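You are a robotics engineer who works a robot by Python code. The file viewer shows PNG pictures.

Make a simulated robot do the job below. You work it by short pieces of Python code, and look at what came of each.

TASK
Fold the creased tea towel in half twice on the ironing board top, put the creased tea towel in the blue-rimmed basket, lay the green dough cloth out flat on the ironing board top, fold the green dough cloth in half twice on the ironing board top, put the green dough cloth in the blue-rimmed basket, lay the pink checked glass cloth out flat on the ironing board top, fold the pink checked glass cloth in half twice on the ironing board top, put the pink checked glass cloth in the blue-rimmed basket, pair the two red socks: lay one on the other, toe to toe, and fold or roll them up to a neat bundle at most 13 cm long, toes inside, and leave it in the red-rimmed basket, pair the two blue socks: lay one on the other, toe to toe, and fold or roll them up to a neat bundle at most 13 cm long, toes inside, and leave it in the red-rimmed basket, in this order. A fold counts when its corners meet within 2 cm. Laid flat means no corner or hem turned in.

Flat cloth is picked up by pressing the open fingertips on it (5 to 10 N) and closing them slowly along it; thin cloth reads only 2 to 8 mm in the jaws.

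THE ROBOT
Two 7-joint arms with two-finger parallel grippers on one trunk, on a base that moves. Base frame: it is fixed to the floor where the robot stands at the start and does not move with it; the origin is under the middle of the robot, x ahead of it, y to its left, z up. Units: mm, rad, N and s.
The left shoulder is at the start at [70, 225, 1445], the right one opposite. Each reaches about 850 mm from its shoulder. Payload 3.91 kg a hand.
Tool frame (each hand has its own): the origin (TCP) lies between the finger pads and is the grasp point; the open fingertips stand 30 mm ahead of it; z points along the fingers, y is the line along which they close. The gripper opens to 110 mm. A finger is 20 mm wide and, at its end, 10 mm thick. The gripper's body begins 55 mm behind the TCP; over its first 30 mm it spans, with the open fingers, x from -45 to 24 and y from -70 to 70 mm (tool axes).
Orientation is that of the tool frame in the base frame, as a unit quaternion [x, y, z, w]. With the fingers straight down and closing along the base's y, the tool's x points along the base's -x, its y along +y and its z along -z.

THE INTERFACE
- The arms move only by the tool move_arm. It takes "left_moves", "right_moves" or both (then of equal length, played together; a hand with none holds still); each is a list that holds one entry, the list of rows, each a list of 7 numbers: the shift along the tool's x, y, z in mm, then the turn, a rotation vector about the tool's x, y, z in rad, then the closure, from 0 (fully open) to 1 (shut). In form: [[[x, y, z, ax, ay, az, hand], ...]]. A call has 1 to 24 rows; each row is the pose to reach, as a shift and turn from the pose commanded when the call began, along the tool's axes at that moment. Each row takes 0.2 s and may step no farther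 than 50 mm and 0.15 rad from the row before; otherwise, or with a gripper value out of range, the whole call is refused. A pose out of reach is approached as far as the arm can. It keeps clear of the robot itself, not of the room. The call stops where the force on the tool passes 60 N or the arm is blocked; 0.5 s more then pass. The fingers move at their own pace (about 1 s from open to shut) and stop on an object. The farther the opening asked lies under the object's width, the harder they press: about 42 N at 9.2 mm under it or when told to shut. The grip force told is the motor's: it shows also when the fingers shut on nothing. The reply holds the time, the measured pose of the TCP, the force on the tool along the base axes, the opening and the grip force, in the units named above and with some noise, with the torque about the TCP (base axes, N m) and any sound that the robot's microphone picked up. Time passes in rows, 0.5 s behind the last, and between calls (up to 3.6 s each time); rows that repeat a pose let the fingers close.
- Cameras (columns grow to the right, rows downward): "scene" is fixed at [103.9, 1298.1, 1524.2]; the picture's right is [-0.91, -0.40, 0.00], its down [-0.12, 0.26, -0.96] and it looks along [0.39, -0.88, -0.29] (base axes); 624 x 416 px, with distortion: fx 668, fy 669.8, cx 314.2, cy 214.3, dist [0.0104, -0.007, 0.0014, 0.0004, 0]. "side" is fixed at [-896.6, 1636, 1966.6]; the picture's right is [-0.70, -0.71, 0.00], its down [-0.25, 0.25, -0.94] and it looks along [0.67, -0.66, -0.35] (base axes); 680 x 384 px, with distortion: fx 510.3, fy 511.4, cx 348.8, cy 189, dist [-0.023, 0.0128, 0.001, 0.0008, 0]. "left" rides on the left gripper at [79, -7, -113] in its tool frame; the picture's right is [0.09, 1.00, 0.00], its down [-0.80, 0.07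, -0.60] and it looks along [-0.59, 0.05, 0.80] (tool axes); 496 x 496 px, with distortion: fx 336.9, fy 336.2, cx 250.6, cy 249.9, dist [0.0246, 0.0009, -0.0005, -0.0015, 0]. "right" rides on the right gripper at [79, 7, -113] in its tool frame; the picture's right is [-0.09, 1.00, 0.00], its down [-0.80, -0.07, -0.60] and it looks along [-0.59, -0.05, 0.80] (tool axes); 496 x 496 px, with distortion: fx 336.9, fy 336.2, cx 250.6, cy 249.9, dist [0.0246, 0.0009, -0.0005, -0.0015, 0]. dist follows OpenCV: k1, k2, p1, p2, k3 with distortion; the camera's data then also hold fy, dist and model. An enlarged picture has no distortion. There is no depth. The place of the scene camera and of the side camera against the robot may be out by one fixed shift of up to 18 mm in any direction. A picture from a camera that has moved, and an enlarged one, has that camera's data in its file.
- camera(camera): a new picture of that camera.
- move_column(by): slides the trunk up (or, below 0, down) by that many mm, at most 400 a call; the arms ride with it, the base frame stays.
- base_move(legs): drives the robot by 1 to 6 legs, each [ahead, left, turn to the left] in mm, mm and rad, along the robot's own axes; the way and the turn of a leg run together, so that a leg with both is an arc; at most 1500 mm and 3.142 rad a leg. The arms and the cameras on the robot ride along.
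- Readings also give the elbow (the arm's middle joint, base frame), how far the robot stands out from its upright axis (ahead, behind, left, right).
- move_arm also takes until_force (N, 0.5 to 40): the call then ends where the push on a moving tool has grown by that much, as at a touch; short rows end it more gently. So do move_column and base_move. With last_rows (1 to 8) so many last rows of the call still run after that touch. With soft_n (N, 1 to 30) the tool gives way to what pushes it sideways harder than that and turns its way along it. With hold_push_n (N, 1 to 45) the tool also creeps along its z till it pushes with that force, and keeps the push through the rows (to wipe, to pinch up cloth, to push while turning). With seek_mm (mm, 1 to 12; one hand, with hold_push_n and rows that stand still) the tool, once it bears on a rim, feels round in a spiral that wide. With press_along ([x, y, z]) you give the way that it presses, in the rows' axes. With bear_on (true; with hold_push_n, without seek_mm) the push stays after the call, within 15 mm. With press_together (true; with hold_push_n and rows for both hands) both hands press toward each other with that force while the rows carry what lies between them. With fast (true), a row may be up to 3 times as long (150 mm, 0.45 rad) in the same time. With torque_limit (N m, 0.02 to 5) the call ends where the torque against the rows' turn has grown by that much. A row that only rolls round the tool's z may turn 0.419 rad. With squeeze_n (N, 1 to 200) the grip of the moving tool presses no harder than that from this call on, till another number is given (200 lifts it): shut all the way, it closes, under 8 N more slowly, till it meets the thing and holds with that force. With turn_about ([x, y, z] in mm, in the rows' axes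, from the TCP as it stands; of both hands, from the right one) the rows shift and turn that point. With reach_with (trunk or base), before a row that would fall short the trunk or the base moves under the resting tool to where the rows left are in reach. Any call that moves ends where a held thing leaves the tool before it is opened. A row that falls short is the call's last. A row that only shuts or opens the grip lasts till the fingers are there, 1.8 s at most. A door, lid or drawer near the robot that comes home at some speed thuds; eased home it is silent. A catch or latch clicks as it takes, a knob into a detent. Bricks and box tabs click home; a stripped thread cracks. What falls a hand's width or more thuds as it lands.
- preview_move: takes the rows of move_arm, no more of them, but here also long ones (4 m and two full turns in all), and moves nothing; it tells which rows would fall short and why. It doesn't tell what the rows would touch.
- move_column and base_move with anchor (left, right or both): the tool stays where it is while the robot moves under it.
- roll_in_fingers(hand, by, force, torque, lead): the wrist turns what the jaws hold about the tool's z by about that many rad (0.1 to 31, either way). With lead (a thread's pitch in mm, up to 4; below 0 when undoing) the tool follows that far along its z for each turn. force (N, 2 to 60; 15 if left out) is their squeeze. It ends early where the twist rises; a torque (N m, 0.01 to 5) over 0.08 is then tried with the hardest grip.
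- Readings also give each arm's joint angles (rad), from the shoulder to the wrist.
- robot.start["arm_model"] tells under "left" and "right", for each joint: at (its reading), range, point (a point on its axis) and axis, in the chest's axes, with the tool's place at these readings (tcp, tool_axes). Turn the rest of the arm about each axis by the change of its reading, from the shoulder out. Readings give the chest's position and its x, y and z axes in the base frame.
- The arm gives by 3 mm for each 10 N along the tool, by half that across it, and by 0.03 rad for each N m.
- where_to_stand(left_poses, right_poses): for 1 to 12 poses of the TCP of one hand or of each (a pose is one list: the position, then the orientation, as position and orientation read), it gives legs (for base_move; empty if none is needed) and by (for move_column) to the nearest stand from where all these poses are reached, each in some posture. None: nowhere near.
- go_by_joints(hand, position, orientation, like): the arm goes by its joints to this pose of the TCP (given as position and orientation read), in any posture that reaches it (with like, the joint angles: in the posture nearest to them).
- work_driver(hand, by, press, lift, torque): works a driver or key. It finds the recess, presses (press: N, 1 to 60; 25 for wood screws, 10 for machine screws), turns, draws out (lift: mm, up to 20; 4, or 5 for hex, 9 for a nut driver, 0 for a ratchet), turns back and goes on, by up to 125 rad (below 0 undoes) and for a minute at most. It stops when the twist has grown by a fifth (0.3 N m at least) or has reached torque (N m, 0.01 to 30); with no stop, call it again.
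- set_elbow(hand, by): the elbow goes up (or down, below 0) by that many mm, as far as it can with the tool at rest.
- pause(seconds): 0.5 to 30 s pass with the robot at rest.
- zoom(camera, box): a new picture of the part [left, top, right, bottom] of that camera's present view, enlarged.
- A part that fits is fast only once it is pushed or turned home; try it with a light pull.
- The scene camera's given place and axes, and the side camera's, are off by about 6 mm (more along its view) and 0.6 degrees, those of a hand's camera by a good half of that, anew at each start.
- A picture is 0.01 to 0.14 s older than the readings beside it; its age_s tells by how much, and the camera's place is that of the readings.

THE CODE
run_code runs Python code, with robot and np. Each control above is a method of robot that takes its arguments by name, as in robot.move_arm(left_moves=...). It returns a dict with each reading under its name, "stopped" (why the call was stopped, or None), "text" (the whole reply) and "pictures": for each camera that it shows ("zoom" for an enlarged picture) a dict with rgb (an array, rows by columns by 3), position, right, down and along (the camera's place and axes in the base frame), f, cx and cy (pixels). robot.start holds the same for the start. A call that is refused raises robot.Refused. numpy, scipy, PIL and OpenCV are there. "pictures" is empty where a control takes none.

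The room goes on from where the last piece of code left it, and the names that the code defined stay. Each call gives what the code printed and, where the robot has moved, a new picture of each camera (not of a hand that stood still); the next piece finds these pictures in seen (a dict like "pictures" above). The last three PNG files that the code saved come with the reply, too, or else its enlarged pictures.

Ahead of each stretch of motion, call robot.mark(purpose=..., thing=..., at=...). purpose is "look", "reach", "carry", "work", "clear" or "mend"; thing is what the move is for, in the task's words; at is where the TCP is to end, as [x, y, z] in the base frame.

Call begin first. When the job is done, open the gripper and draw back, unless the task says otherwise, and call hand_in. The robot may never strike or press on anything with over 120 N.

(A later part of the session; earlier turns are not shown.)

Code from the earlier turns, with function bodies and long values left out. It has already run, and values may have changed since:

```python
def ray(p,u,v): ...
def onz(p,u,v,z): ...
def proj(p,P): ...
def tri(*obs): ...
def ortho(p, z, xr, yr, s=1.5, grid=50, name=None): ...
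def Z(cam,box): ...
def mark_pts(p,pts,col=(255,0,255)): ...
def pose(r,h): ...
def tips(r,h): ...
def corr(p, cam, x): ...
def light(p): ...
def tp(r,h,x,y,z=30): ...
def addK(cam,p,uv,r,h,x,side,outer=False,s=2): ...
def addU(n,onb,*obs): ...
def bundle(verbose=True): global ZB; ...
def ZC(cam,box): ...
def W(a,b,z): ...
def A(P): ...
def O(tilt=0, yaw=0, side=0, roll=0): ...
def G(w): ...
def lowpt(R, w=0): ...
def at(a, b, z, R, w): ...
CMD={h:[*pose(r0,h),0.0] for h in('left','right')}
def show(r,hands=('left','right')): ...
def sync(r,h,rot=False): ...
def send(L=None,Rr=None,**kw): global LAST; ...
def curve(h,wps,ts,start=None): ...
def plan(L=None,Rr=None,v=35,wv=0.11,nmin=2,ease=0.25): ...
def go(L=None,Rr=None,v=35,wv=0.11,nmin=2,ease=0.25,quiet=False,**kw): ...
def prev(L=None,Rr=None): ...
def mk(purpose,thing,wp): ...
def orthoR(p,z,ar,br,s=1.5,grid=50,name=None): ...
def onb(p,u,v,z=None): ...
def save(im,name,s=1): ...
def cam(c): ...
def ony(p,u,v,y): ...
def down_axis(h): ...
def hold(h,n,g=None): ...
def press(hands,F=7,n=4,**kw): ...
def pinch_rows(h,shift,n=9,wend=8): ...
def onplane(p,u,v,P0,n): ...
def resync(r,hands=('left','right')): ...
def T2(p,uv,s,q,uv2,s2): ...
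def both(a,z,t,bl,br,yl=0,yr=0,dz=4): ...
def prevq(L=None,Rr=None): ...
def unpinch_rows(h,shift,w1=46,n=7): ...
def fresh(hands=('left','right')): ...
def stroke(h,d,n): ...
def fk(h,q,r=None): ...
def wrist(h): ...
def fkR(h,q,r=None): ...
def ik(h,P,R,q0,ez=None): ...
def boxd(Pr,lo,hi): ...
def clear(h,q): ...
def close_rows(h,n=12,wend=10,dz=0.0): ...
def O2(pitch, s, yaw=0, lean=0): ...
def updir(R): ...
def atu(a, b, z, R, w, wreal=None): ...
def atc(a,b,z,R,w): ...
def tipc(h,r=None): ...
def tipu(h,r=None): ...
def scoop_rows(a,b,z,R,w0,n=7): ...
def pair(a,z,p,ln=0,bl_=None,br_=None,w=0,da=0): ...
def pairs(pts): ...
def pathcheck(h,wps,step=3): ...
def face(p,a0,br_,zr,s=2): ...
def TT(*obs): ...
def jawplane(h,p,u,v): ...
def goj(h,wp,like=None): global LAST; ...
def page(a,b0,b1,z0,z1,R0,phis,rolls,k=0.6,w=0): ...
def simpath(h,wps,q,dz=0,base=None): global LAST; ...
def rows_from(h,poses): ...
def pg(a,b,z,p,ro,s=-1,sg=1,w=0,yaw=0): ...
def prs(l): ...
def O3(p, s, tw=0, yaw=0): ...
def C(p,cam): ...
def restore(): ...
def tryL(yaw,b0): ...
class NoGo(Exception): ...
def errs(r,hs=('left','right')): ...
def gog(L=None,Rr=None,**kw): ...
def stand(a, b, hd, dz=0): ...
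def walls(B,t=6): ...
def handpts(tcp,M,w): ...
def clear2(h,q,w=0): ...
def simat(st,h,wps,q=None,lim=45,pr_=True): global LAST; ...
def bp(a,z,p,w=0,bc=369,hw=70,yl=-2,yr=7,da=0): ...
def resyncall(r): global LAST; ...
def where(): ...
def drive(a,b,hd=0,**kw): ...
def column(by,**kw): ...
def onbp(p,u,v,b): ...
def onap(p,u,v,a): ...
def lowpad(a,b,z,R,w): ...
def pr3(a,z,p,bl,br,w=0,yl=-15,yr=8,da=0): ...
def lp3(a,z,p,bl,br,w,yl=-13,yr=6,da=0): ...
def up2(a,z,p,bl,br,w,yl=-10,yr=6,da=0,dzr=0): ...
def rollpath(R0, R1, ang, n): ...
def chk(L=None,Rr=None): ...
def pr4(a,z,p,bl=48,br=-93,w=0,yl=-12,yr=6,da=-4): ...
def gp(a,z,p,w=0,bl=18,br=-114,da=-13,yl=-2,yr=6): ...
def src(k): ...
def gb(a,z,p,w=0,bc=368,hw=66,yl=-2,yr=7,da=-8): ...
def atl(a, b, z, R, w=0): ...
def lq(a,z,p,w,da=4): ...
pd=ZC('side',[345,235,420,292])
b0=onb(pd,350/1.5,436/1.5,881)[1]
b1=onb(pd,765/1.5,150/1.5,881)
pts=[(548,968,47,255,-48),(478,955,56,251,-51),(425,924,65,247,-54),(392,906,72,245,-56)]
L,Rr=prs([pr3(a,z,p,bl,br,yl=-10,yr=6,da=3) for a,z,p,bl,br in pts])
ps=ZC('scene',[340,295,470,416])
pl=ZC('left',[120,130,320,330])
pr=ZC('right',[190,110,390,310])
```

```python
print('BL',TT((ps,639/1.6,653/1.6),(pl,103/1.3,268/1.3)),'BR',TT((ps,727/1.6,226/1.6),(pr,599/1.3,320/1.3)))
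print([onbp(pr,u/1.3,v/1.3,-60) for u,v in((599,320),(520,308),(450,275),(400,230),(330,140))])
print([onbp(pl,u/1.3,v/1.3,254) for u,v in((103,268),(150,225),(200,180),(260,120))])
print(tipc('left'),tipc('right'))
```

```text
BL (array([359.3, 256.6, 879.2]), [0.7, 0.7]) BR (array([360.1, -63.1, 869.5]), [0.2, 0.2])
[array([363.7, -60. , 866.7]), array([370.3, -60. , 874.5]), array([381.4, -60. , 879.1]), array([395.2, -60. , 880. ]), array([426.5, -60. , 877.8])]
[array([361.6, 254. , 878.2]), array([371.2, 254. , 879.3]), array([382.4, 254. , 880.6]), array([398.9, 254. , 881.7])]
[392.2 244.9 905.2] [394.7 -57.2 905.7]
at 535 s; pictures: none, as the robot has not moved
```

```python
fresh()
L,Rr=prs([pr3(378,899,77,246,-55,yl=-10,yr=6,da=1),pr3(367.5,894.5,80,247,-54.5,yl=-10,yr=6,da=-0.5)])
r=gog(L,Rr,v=10)
ps=ZC('scene',[340,295,470,416]); save(ps,'a1.png',1.6)
pl=ZC('left',[150,130,310,290]); save(pl,'a2.png',1.3)
pr=ZC('right',[200,130,360,290]); save(pr,'a3.png',1.3)
```

```text
left tip [367.  246.6 894.9] err [-0.5 -0.5  0.5] 0.005 w 1.5 gf 42.2 F [-0.9  0.   1.9] elb [  13.  489. 1150.] q [-0.13  0.24 -1.2   1.18  1.05  0.2  -0.98]
right tip [366.  -53.9 894.5] err [-1.   0.6 -0.2] 0.005 w 1.8 gf 41.7 F [-0.7 -1.3  0.2] elb [ -20. -179. 1202.] q [-0.32  0.63 -0.88  1.31  0.94  0.34 -0.73]
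t 535.8 stopped None chest z 1444.2 []
at 536 s; pictures: scene, right, left, side, a1.png, a2.png, a3.png
```

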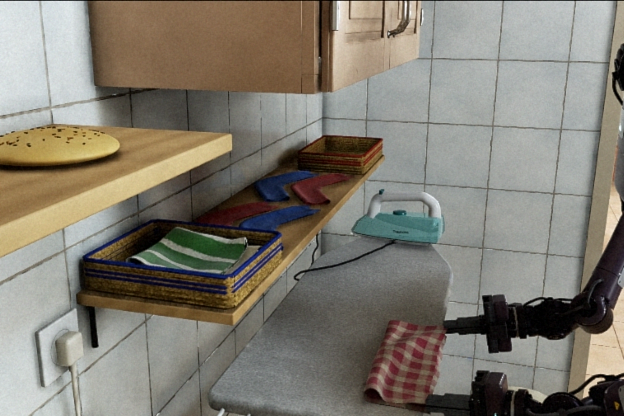

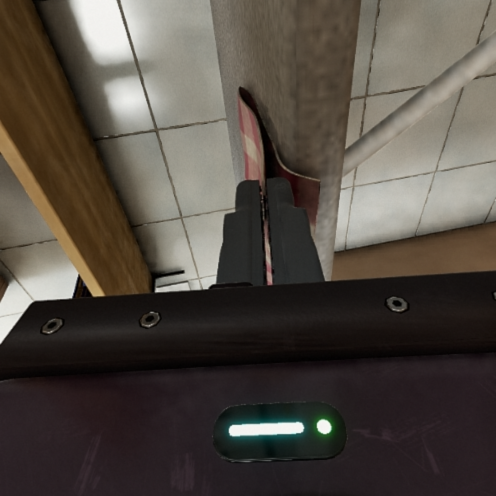

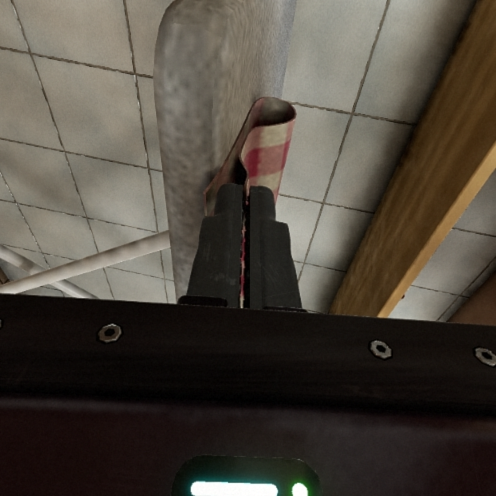

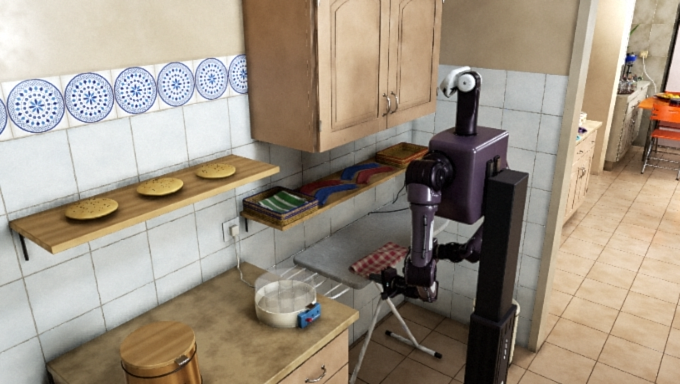

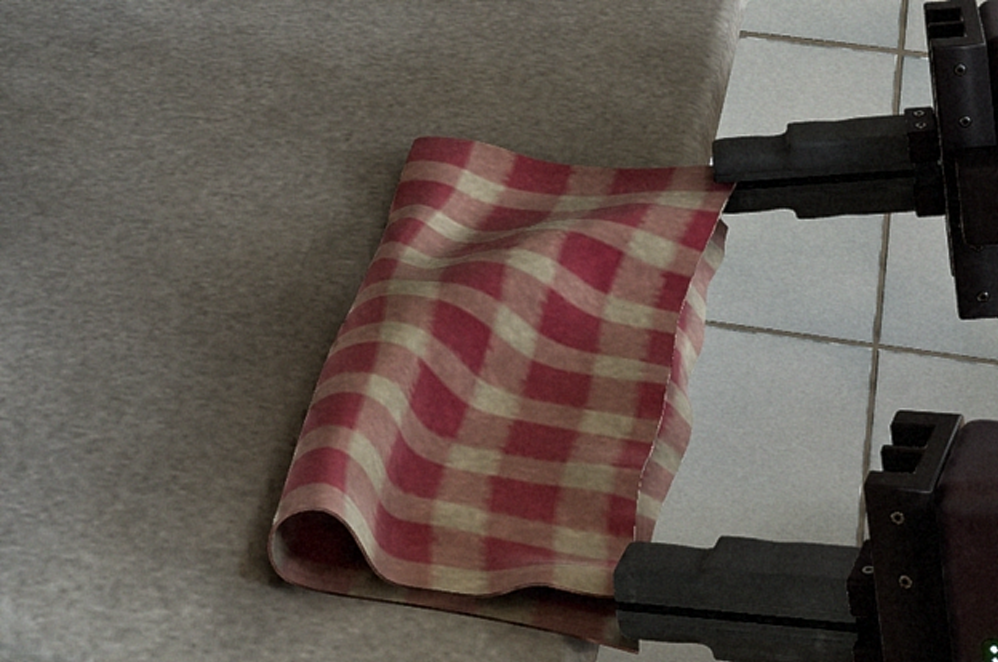

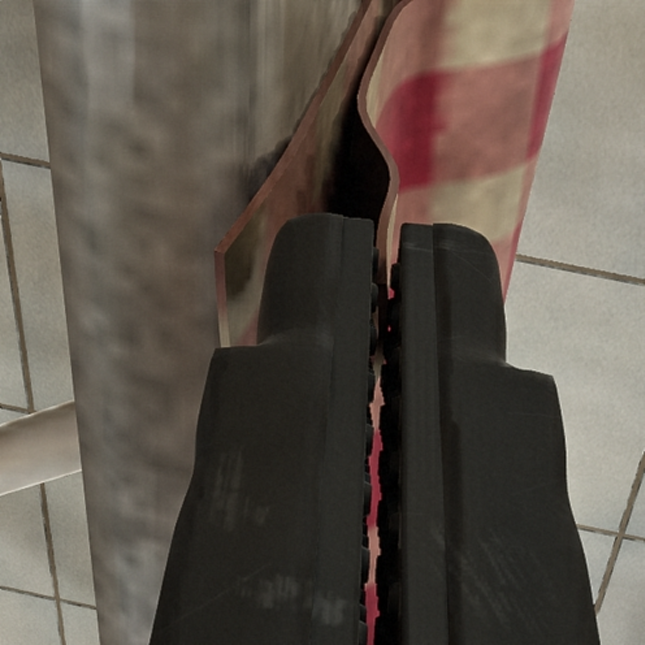

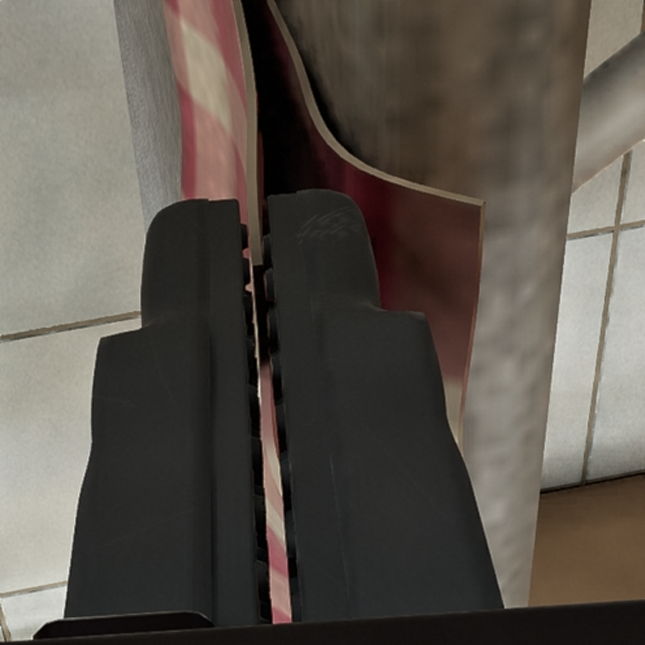

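```python
fresh()
RLc,RRc=CMD['left'][1],CMD['right'][1]
mk('clear','pink checked glass cloth',atc(330,330,895,RLc,30))
L=[lowpad(a,b,894.5,RLc,w) for a,b,w in((367,247,8),(367,247,14),(367,247,14),(366,255,14),(365,267,14),(363,279,14),(354,290,14),(340,298,14))]
Rr=[lowpad(a,b,894.5,RRc,w) for a,b,w in((366.5,-54,8),(366.5,-54,14),(366.5,-54,14),(365.5,-62,14),(364.5,-74,14),(362,-84,14),(349,-88,14),(330,-82,14))]
chk(L,Rr); r=send(L,Rr); show(r)
ps=ZC('scene',[350,305,460,416]); save(ps,'a1.png',1.6)
pr=ZC('right',[200,130,360,290]); save(pr,'a2.png',1.3)
pl=ZC('left',[150,130,310,290]); save(pl,'a3.png',1.3)
```

```text
left tip [341.8 298.5 901.2] err [ 0.6  0.4 -0. ] 0.007 w 13.4 gf 0.1 F [-1.4  1.2  3.1] elb [  -5.  535. 1165.] q [-0.2   0.4  -1.19  1.31  1.08  0.22 -0.95]
right tip [331.9 -82.4 901.9] err [ 0.7 -0.4  0.4] 0.003 w 13.6 gf 0.1 F [-0.2 -1.7 -2.4] elb [ -34. -198. 1220.] q [-0.39  0.71 -0.89  1.35  1.02  0.36 -0.66]
t 538.1 stopped None chest z 1444.1 []
at 538 s; pictures: scene, right, left, side, a1.png, a2.png, a3.png
```

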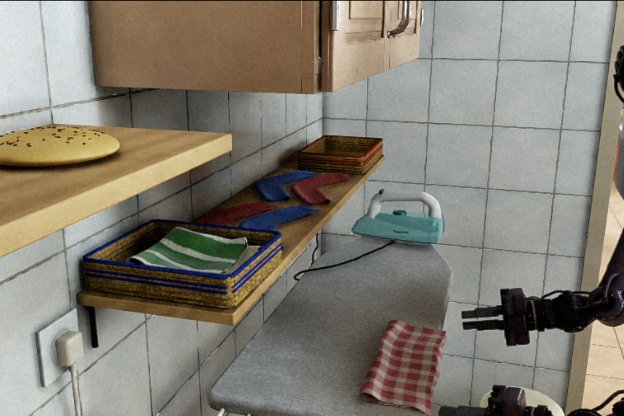

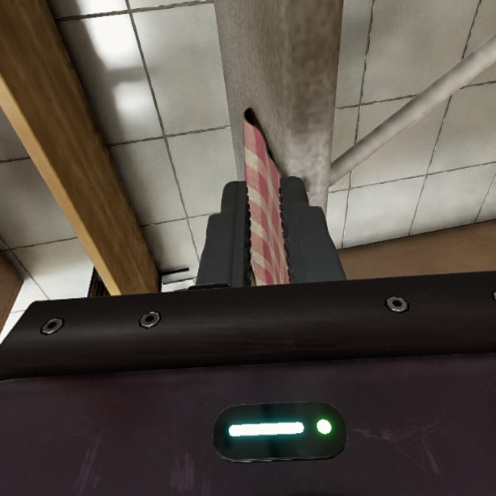

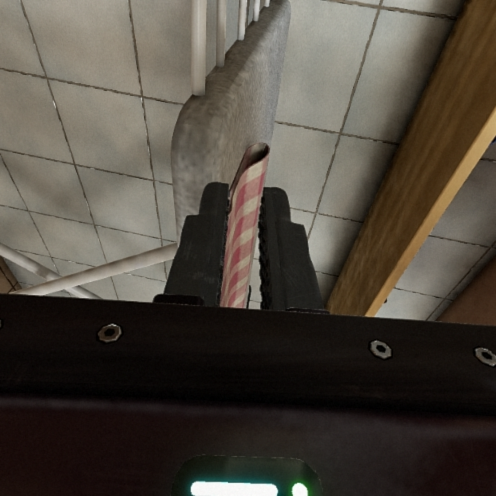

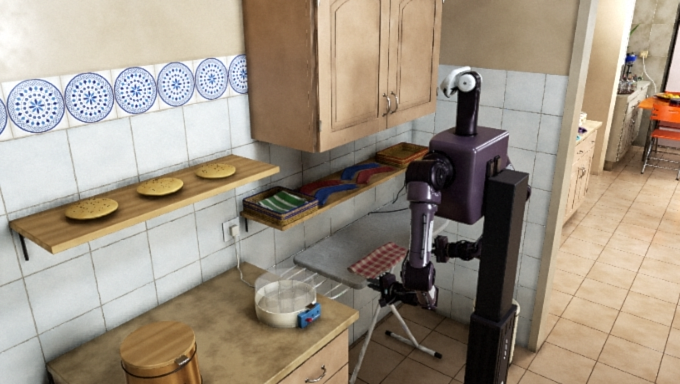

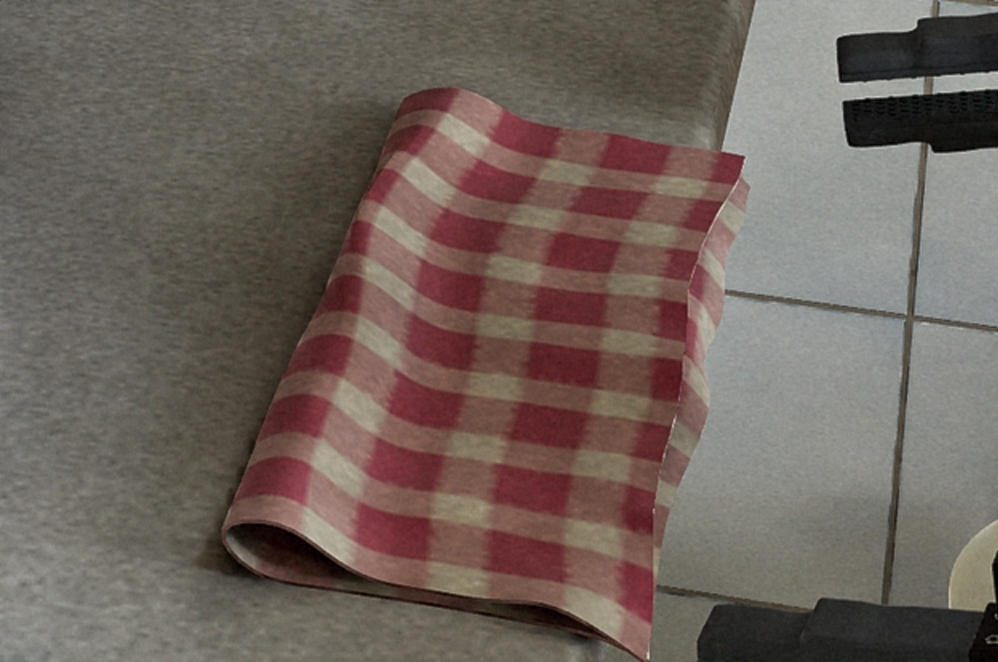

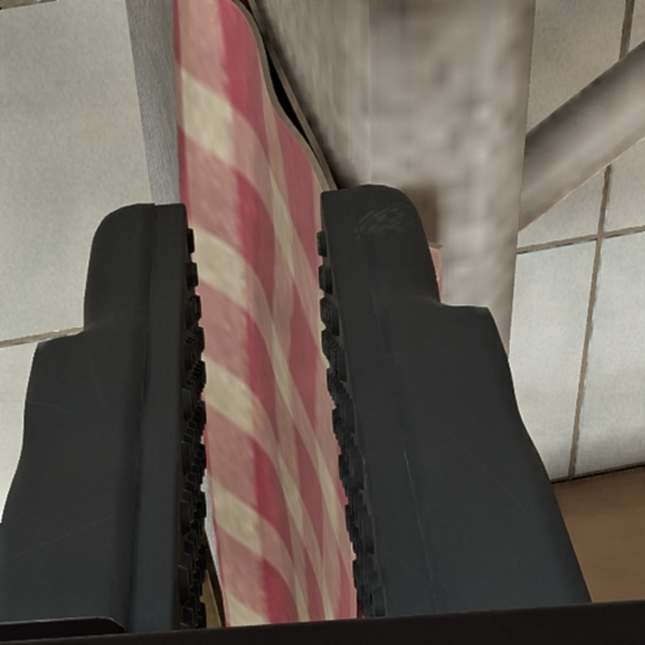

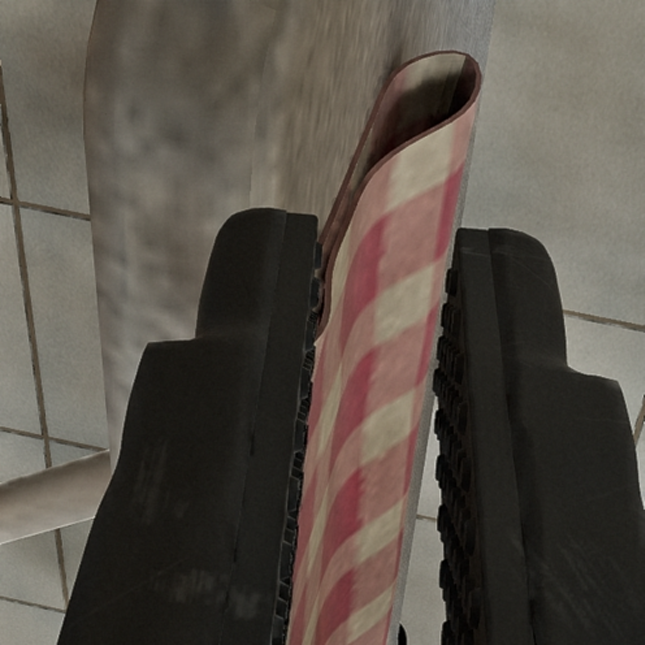

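```python
print(onb(ps,744/1.6,156/1.6,879),onb(ps,648/1.6,660/1.6,876))
fresh()
Rs0=O2(85,-1,0)
Rs=rollpath(CMD['right'][1],Rs0,180,6)
ptsr=[(318,-78,897,25),(310,-70,892,35),(308,-63,887,45),(310,-57,882,50),(320,-55,878,50),(340,-54,876,50)]
w1=[atc(a,b,z,R,w) for (a,b,z,w),R in zip(ptsr,Rs)]+[atc(366.5,-54,876,Rs0,50)]
q=simat(None,'right',w1)
turn=[pg(366,-52,892,85,2),pg(368,-43,918,86,15),pg(380,-6,970,88,45,yaw=6),pg(395,50,1005,91,72,yaw=16),pg(408,108,1016,92,98,yaw=24),pg(418,161,998,93,118,yaw=26),pg(420,205,965,90,135,yaw=22),pg(418,232,931,84,155,yaw=15),pg(397,244,911,77,172,yaw=9),pg(378,246,902,75,180,yaw=7)]
simat(None,'right',turn,q)
Lw=[atc(325,372,895,O2(84,-1,-10),50)]
print(prevq(Lw*7,w1)); print(prevq(Lw*17,w1+turn))
```

```text
[362.  -67.5 879. ] [360.1 257.  876. ]
   r 0.0 [-0.46, 0.64, -0.78, 1.33, 0.96, 0.44, -0.2] el [-56.0, -182.0, 1214.0] wr [102.0, -97.0, 932.0] {}
   r 0.0 [-0.52, 0.55, -0.66, 1.32, 0.89, 0.52, 0.24] el [-74.0, -160.0, 1208.0] wr [93.0, -85.0, 924.0] {}
   r 0.0 [-0.56, 0.45, -0.54, 1.31, 0.78, 0.6, 0.67] el [-88.0, -136.0, 1202.0] wr [90.0, -74.0, 916.0] {}
   r 0.0 [-0.58, 0.35, -0.41, 1.29, 0.65, 0.67, 1.08] el [-98.0, -111.0, 1196.0] wr [92.0, -65.0, 908.0] {}
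   r 0.0 [-0.58, 0.26, -0.29, 1.28, 0.49, 0.73, 1.48] el [-101.0, -87.0, 1189.0] wr [101.0, -59.0, 900.0] {}
   r 0.0 [-0.55, 0.17, -0.17, 1.26, 0.31, 0.75, 1.87] el [-94.0, -64.0, 1181.0] wr [121.0, -54.0, 895.0] {'board': 34}
   r 0.0 [-0.49, 0.17, -0.17, 1.23, 0.3, 0.72, 1.87] el [-78.0, -64.0, 1173.0] wr [147.0, -54.0, 895.0] {'board': 8}
   r 0.0 [-0.53, 0.19, -0.18, 1.32, 0.32, 0.67, 1.83] el [-89.0, -69.0, 1179.0] wr [147.0, -52.0, 911.0] {'board': 7}
   r 0.0 [-0.57, 0.23, -0.24, 1.43, 0.4, 0.61, 1.63] el [-99.0, -80.0, 1187.0] wr [149.0, -43.0, 933.0] {'board': 27}
   r 0.0 [-0.59, 0.39, -0.39, 1.62, 0.49, 0.51, 1.15] el [-98.0, -121.0, 1200.0] wr [161.0, -29.0, 978.0] {}
   r 0.0 [-0.5, 0.52, -0.55, 1.69, 0.51, 0.47, 0.69] el [-69.0, -154.0, 1202.0] wr [184.0, -11.0, 1001.0] {}
   r 0.0 [-0.35, 0.56, -0.72, 1.68, 0.5, 0.44, 0.24] el [-32.0, -164.0, 1193.0] wr [207.0, 19.0, 1008.0] {}
   r 0.0 [-0.21, 0.46, -0.86, 1.53, 0.55, 0.45, -0.11] el [-2.0, -135.0, 1172.0] wr [221.0, 65.0, 986.0] {}
   r 0.0 [-0.15, 0.29, -0.95, 1.36, 0.66, 0.4, -0.43] el [11.0, -86.0, 1154.0] wr [216.0, 123.0, 965.0] {}
   r 0.0 [-0.11, 0.13, -1.02, 1.2, 0.81, 0.3, -0.77] el [20.0, -37.0, 1145.0] wr [207.0, 175.0, 954.0] {'board': 37}
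   r 0.0 [-0.13, 0.05, -1.07, 1.16, 0.93, 0.16, -1.07] el [14.0, -12.0, 1145.0] wr [185.0, 210.0, 960.0] {'board': 20}
   r 0.0 [-0.15, 0.02, -1.11, 1.13, 0.99, 0.13, -1.2] el [8.0, -5.0, 1146.0] wr [167.0, 220.0, 959.0] {'board': 13}
ok
ok
at 538 s; pictures: scene, side
```

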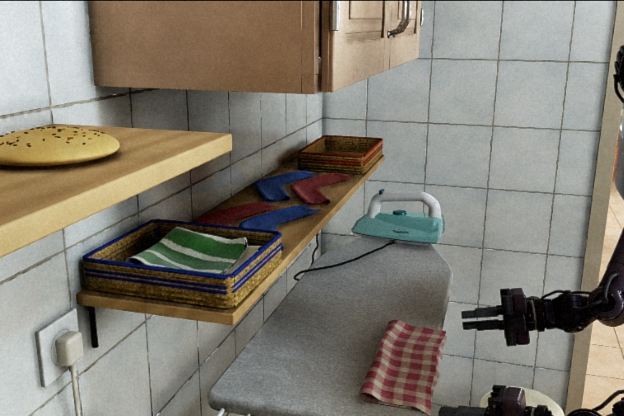

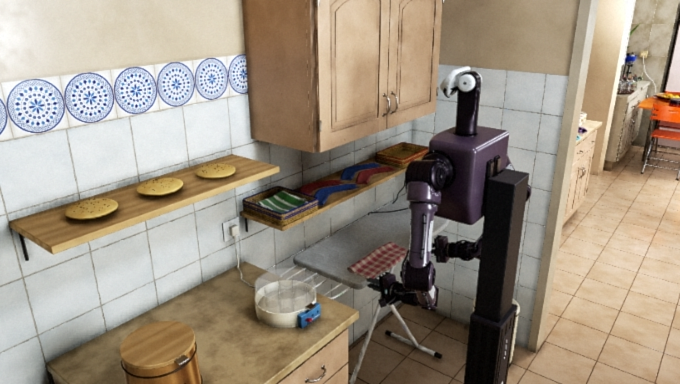

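```python
w1=[atc(a,b-1,z,R,w) for (a,b,z,w),R in zip(ptsr,Rs)]+[atc(366.5,-56,878,Rs0,50)]
mk('reach','pink checked glass cloth',w1[-1])
r=gog(Lw,w1,v=25,wv=0.135)
ps=ZC('scene',[420,315,470,355]); save(ps,'a1.png',1.5)
pr=ZC('right',[160,90,360,290]); save(pr,'a2.png',1.3)
pl=ZC('left',[170,170,310,310]); save(pl,'a3.png',1.3)
```

```text
left tip [325.1 372.1 895.6] err [0.1 0.  0.6] 0.003 w 50.6 gf 0.0 F [-0.4  0.2  0.5] elb [ -16.  560. 1177.] q [-0.25  0.49 -1.14  1.24  1.14  0.36 -0.82]
right tip [366.7 -55.2 878. ] err [ 0.2  0.9 -0.1] 0.005 w 49.7 gf 0.2 F [-0.9  0.   0.3] elb [ -77.  -67. 1175.] q [-0.49  0.19 -0.19  1.24  0.34  0.72  1.89]
t 545.2 stopped None chest z 1444.2 []
at 545 s; pictures: scene, right, left, side, a1.png, a2.png, a3.png
```

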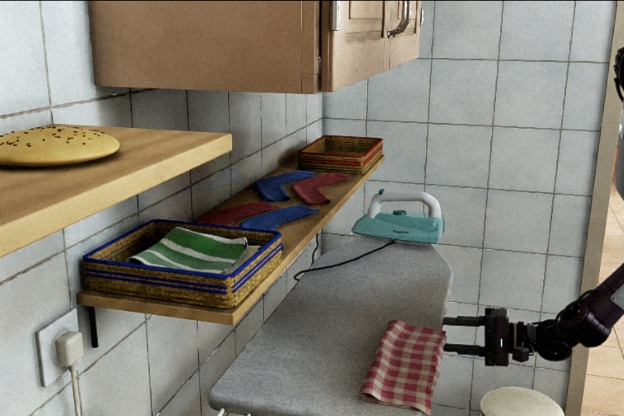

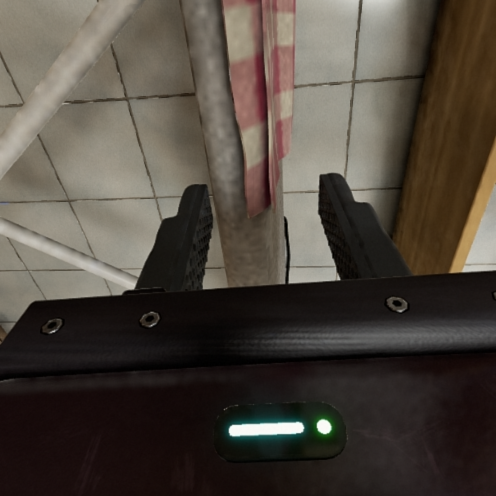

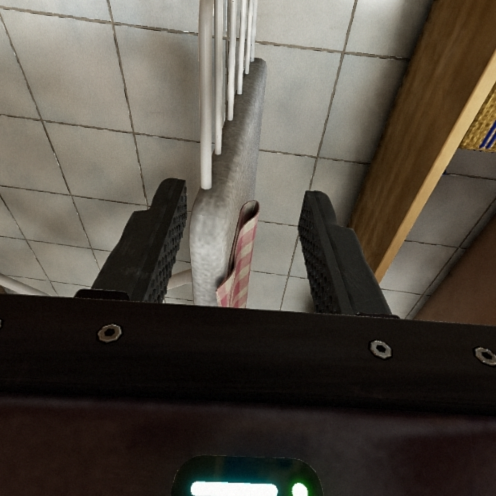

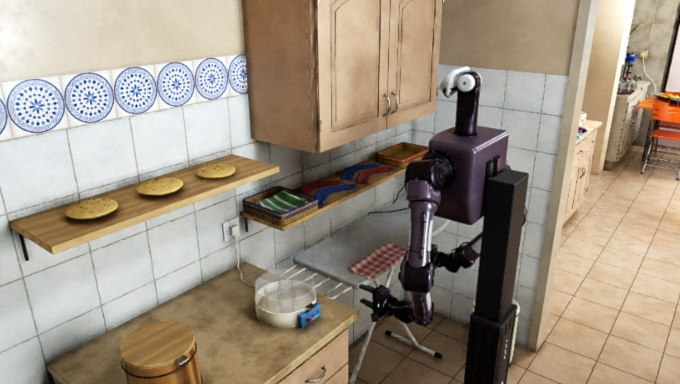

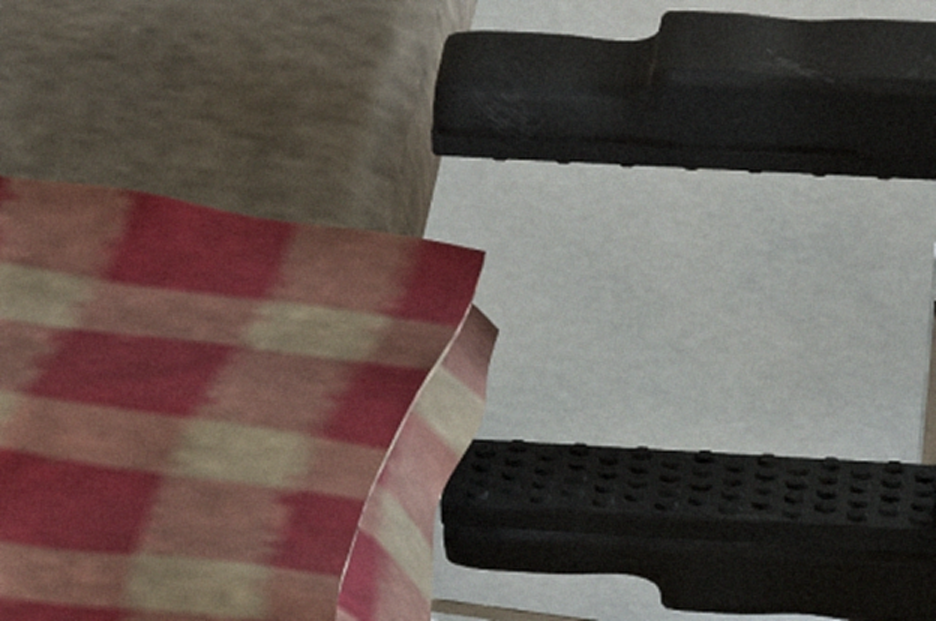

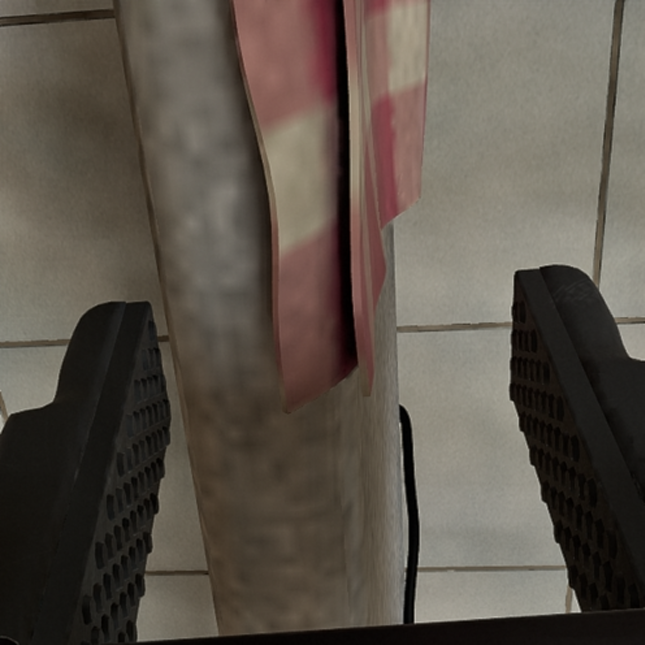

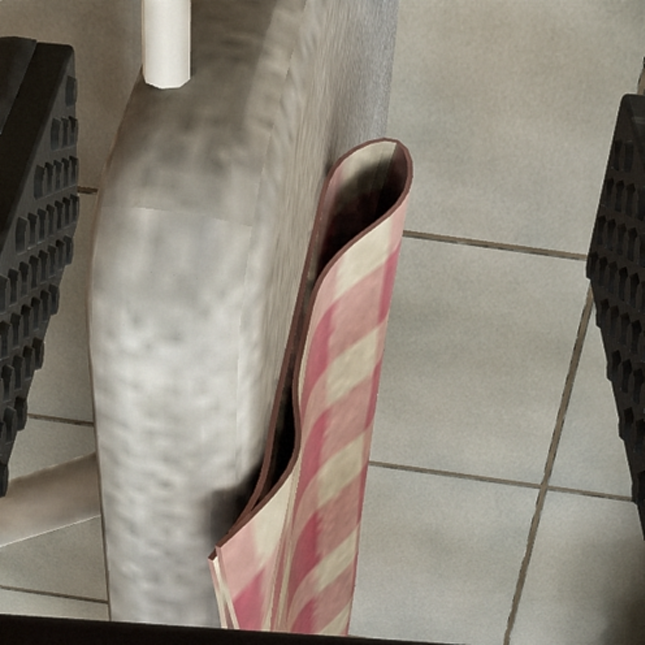

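```python
print('top',TT((ps,485/1.5,253/1.5),(pr,369/1.3,397/1.3)),'bot',TT((ps,499/1.5,331/1.5),(pr,286/1.3,411/1.3)))
print('left pair',onbp(pl,211/1.3,558/1.3,257),onbp(pl,217/1.3,546/1.3,257))
fresh(['right'])
rows=[lowpad(a,-55,z,Rs0,w) for a,z,w in((367,860,42),(368,868,34),(368,875,26),(368,881,14),(368.5,882,0),(368.5,882,0),(368.5,882,0))]
r=send(None,rows); show(r,['right'])
ps=ZC('scene',[420,315,470,355]); save(ps,'a1.png',1.5)
pr=ZC('right',[190,120,330,260]); save(pr,'a2.png',1.3)
```

```text
top (array([361. , -59.6, 883.6]), [1.0, 1.0]) bot (array([358.5, -60.2, 871.8]), [0.8, 0.8])
left pair [359.4 257.  876.5] [362. 257. 877.]
right tip [368.  -55.  882.9] err [-0.5 -0.   0.9] 0.005 w 2.4 gf 42.2 F [-0.8 -0.3  0.9] elb [ -81.  -68. 1177.] q [-0.5   0.19 -0.19  1.27  0.33  0.7   1.89]
t 547.0 stopped None chest z 1444.2 []
at 547 s; pictures: scene, right, side, a1.png, a2.png
```

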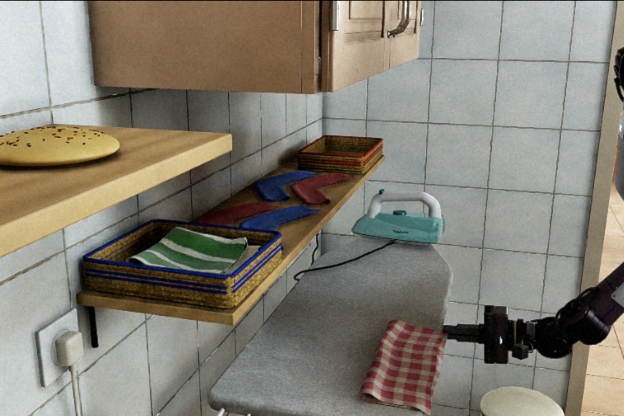

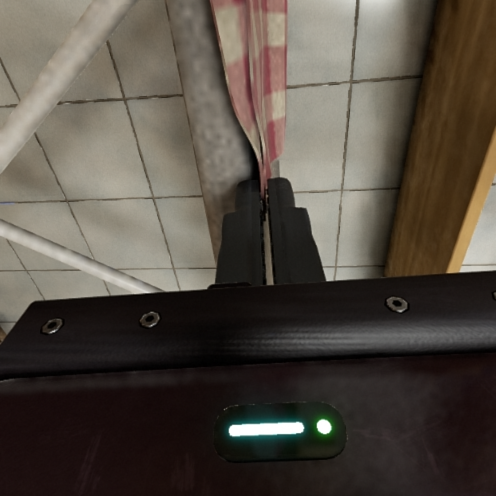

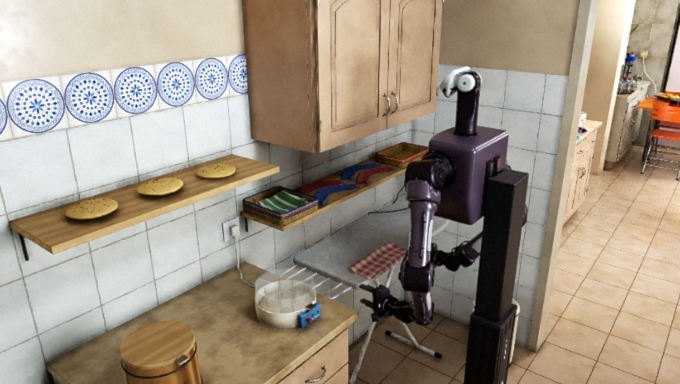

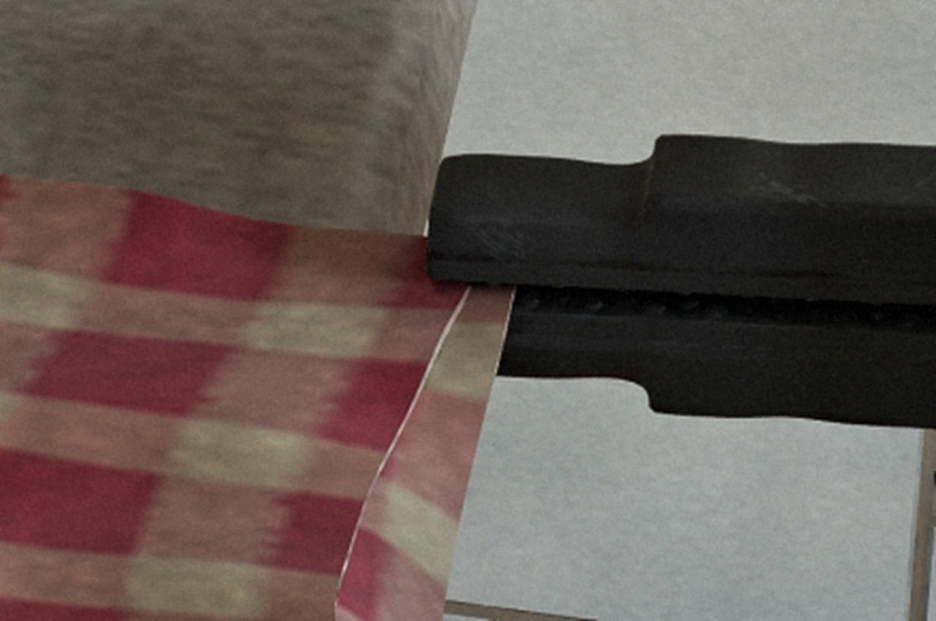

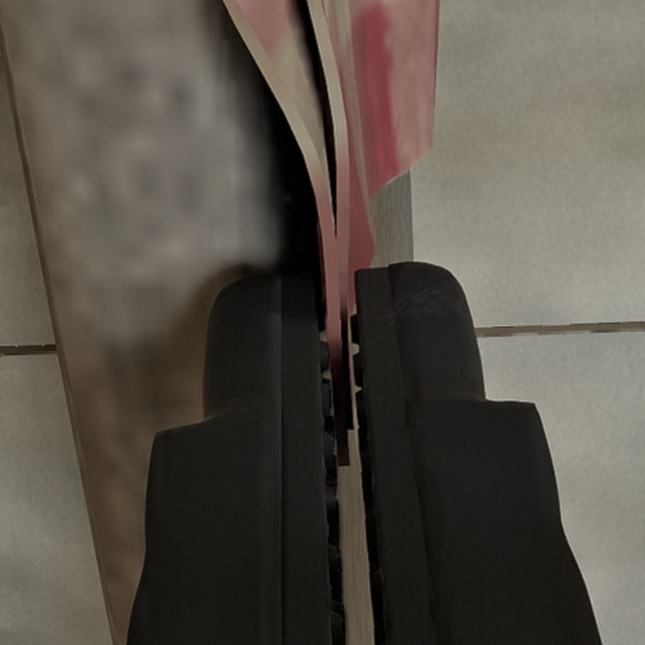

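```python
turn=[pg(368,-53,892,85,2),pg(369,-44,918,86,15),pg(380,-6,970,88,45,yaw=6),pg(395,50,1004,91,72,yaw=16),pg(406,108,1014,92,98,yaw=24),pg(414,163,998,93,120,yaw=26),pg(416,207,966,90,138,yaw=22),pg(412,236,932,84,157,yaw=15),pg(395,248,911,77,172,yaw=9),pg(377,250,901,75,180,yaw=7)]
mk('work','pink checked glass cloth',turn[-1])
r=gog(None,turn[:6],v=24,wv=0.125)
ps=ZC('scene',[340,280,490,416]); save(ps,'a1.png',1.6)
pd=ZC('side',[335,215,425,290]); save(pd,'a2.png',1.4)
pl=ZC('left',[170,150,350,330]); save(pl,'a3.png',1.3)
```

```text
right tip [416.7 159.3 989.1] err [ 0.2  0.6 -0. ] 0.007 w 2.2 gf 41.8 F [-0.6 -2.5 -0.9] elb [   4. -140. 1175.] q [-0.2   0.48 -0.92  1.54  0.61  0.43 -0.13]
t 551.6 stopped None chest z 1444.3 []
at 552 s; pictures: scene, right, side, a1.png, a2.png, a3.png
```

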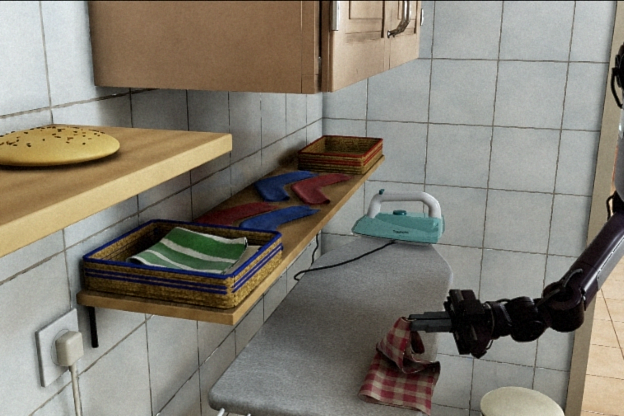

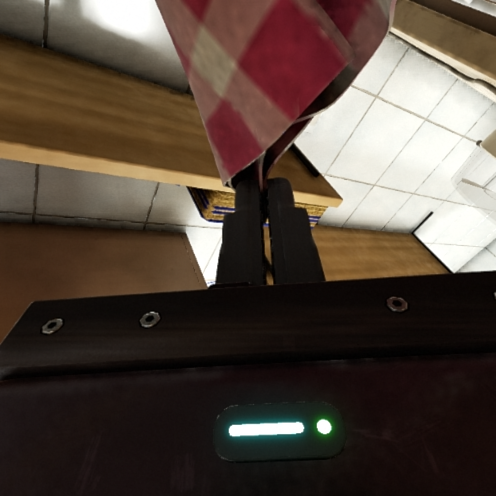

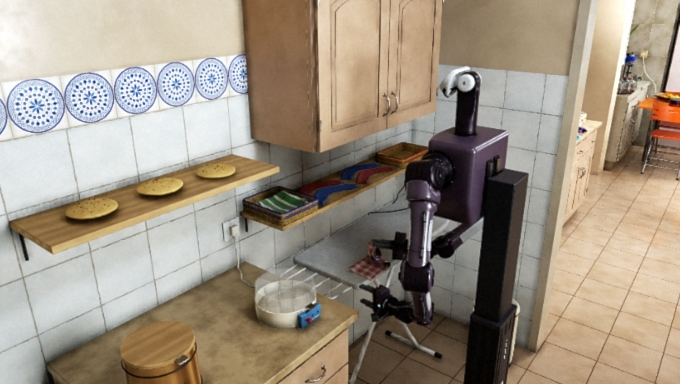

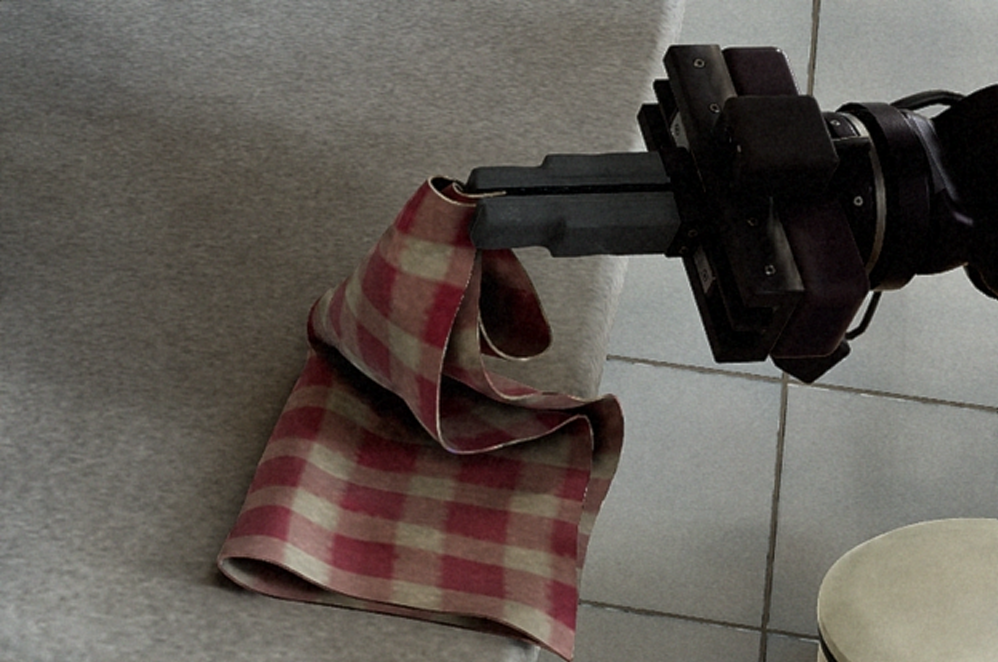

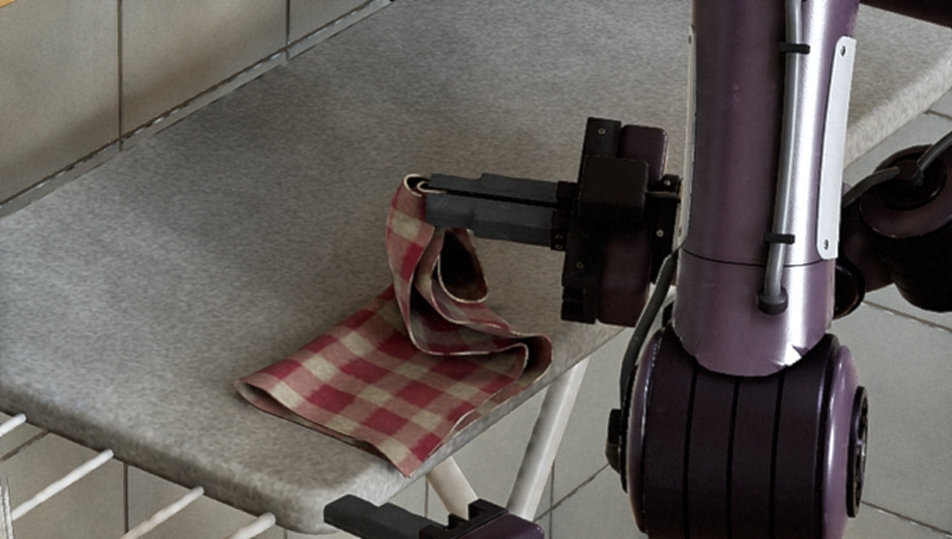

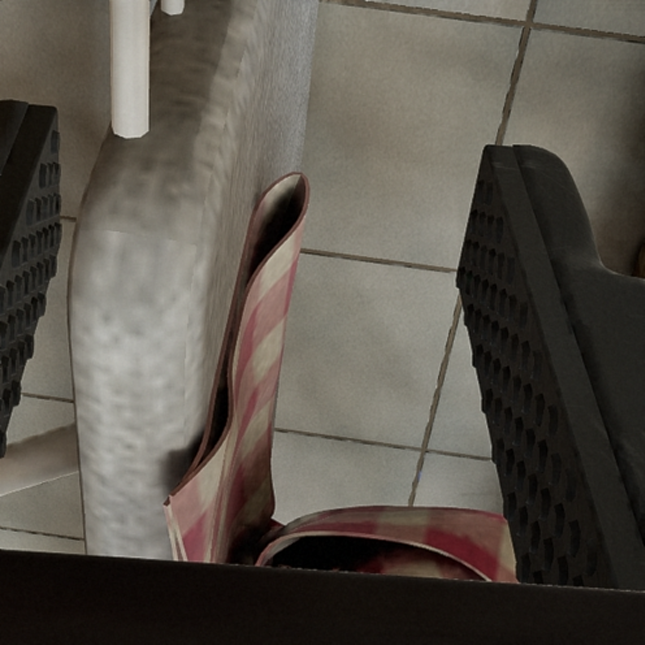

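```python
r=gog(None,turn[6:],v=22,wv=0.125)
ps=ZC('scene',[340,300,470,416]); save(ps,'a1.png',1.6)
pd=ZC('side',[335,225,415,290]); save(pd,'a2.png',1.4)
pl=ZC('left',[170,170,310,310]); save(pl,'a3.png',1.3)
```

```text
right tip [376.2 251.3 900.3] err [-0.8  1.3 -0.8] 0.004 w 2.2 gf 41.7 F [-0.5 -2.6 -1.4] elb [ 1.100e+01 -1.000e+00  1.146e+03] q [-0.14  0.02 -1.13  1.11  1.01  0.13 -1.19]
t 554.9 stopped None chest z 1444.3 []
at 555 s; pictures: scene, right, side, a1.png, a2.png, a3.png
```

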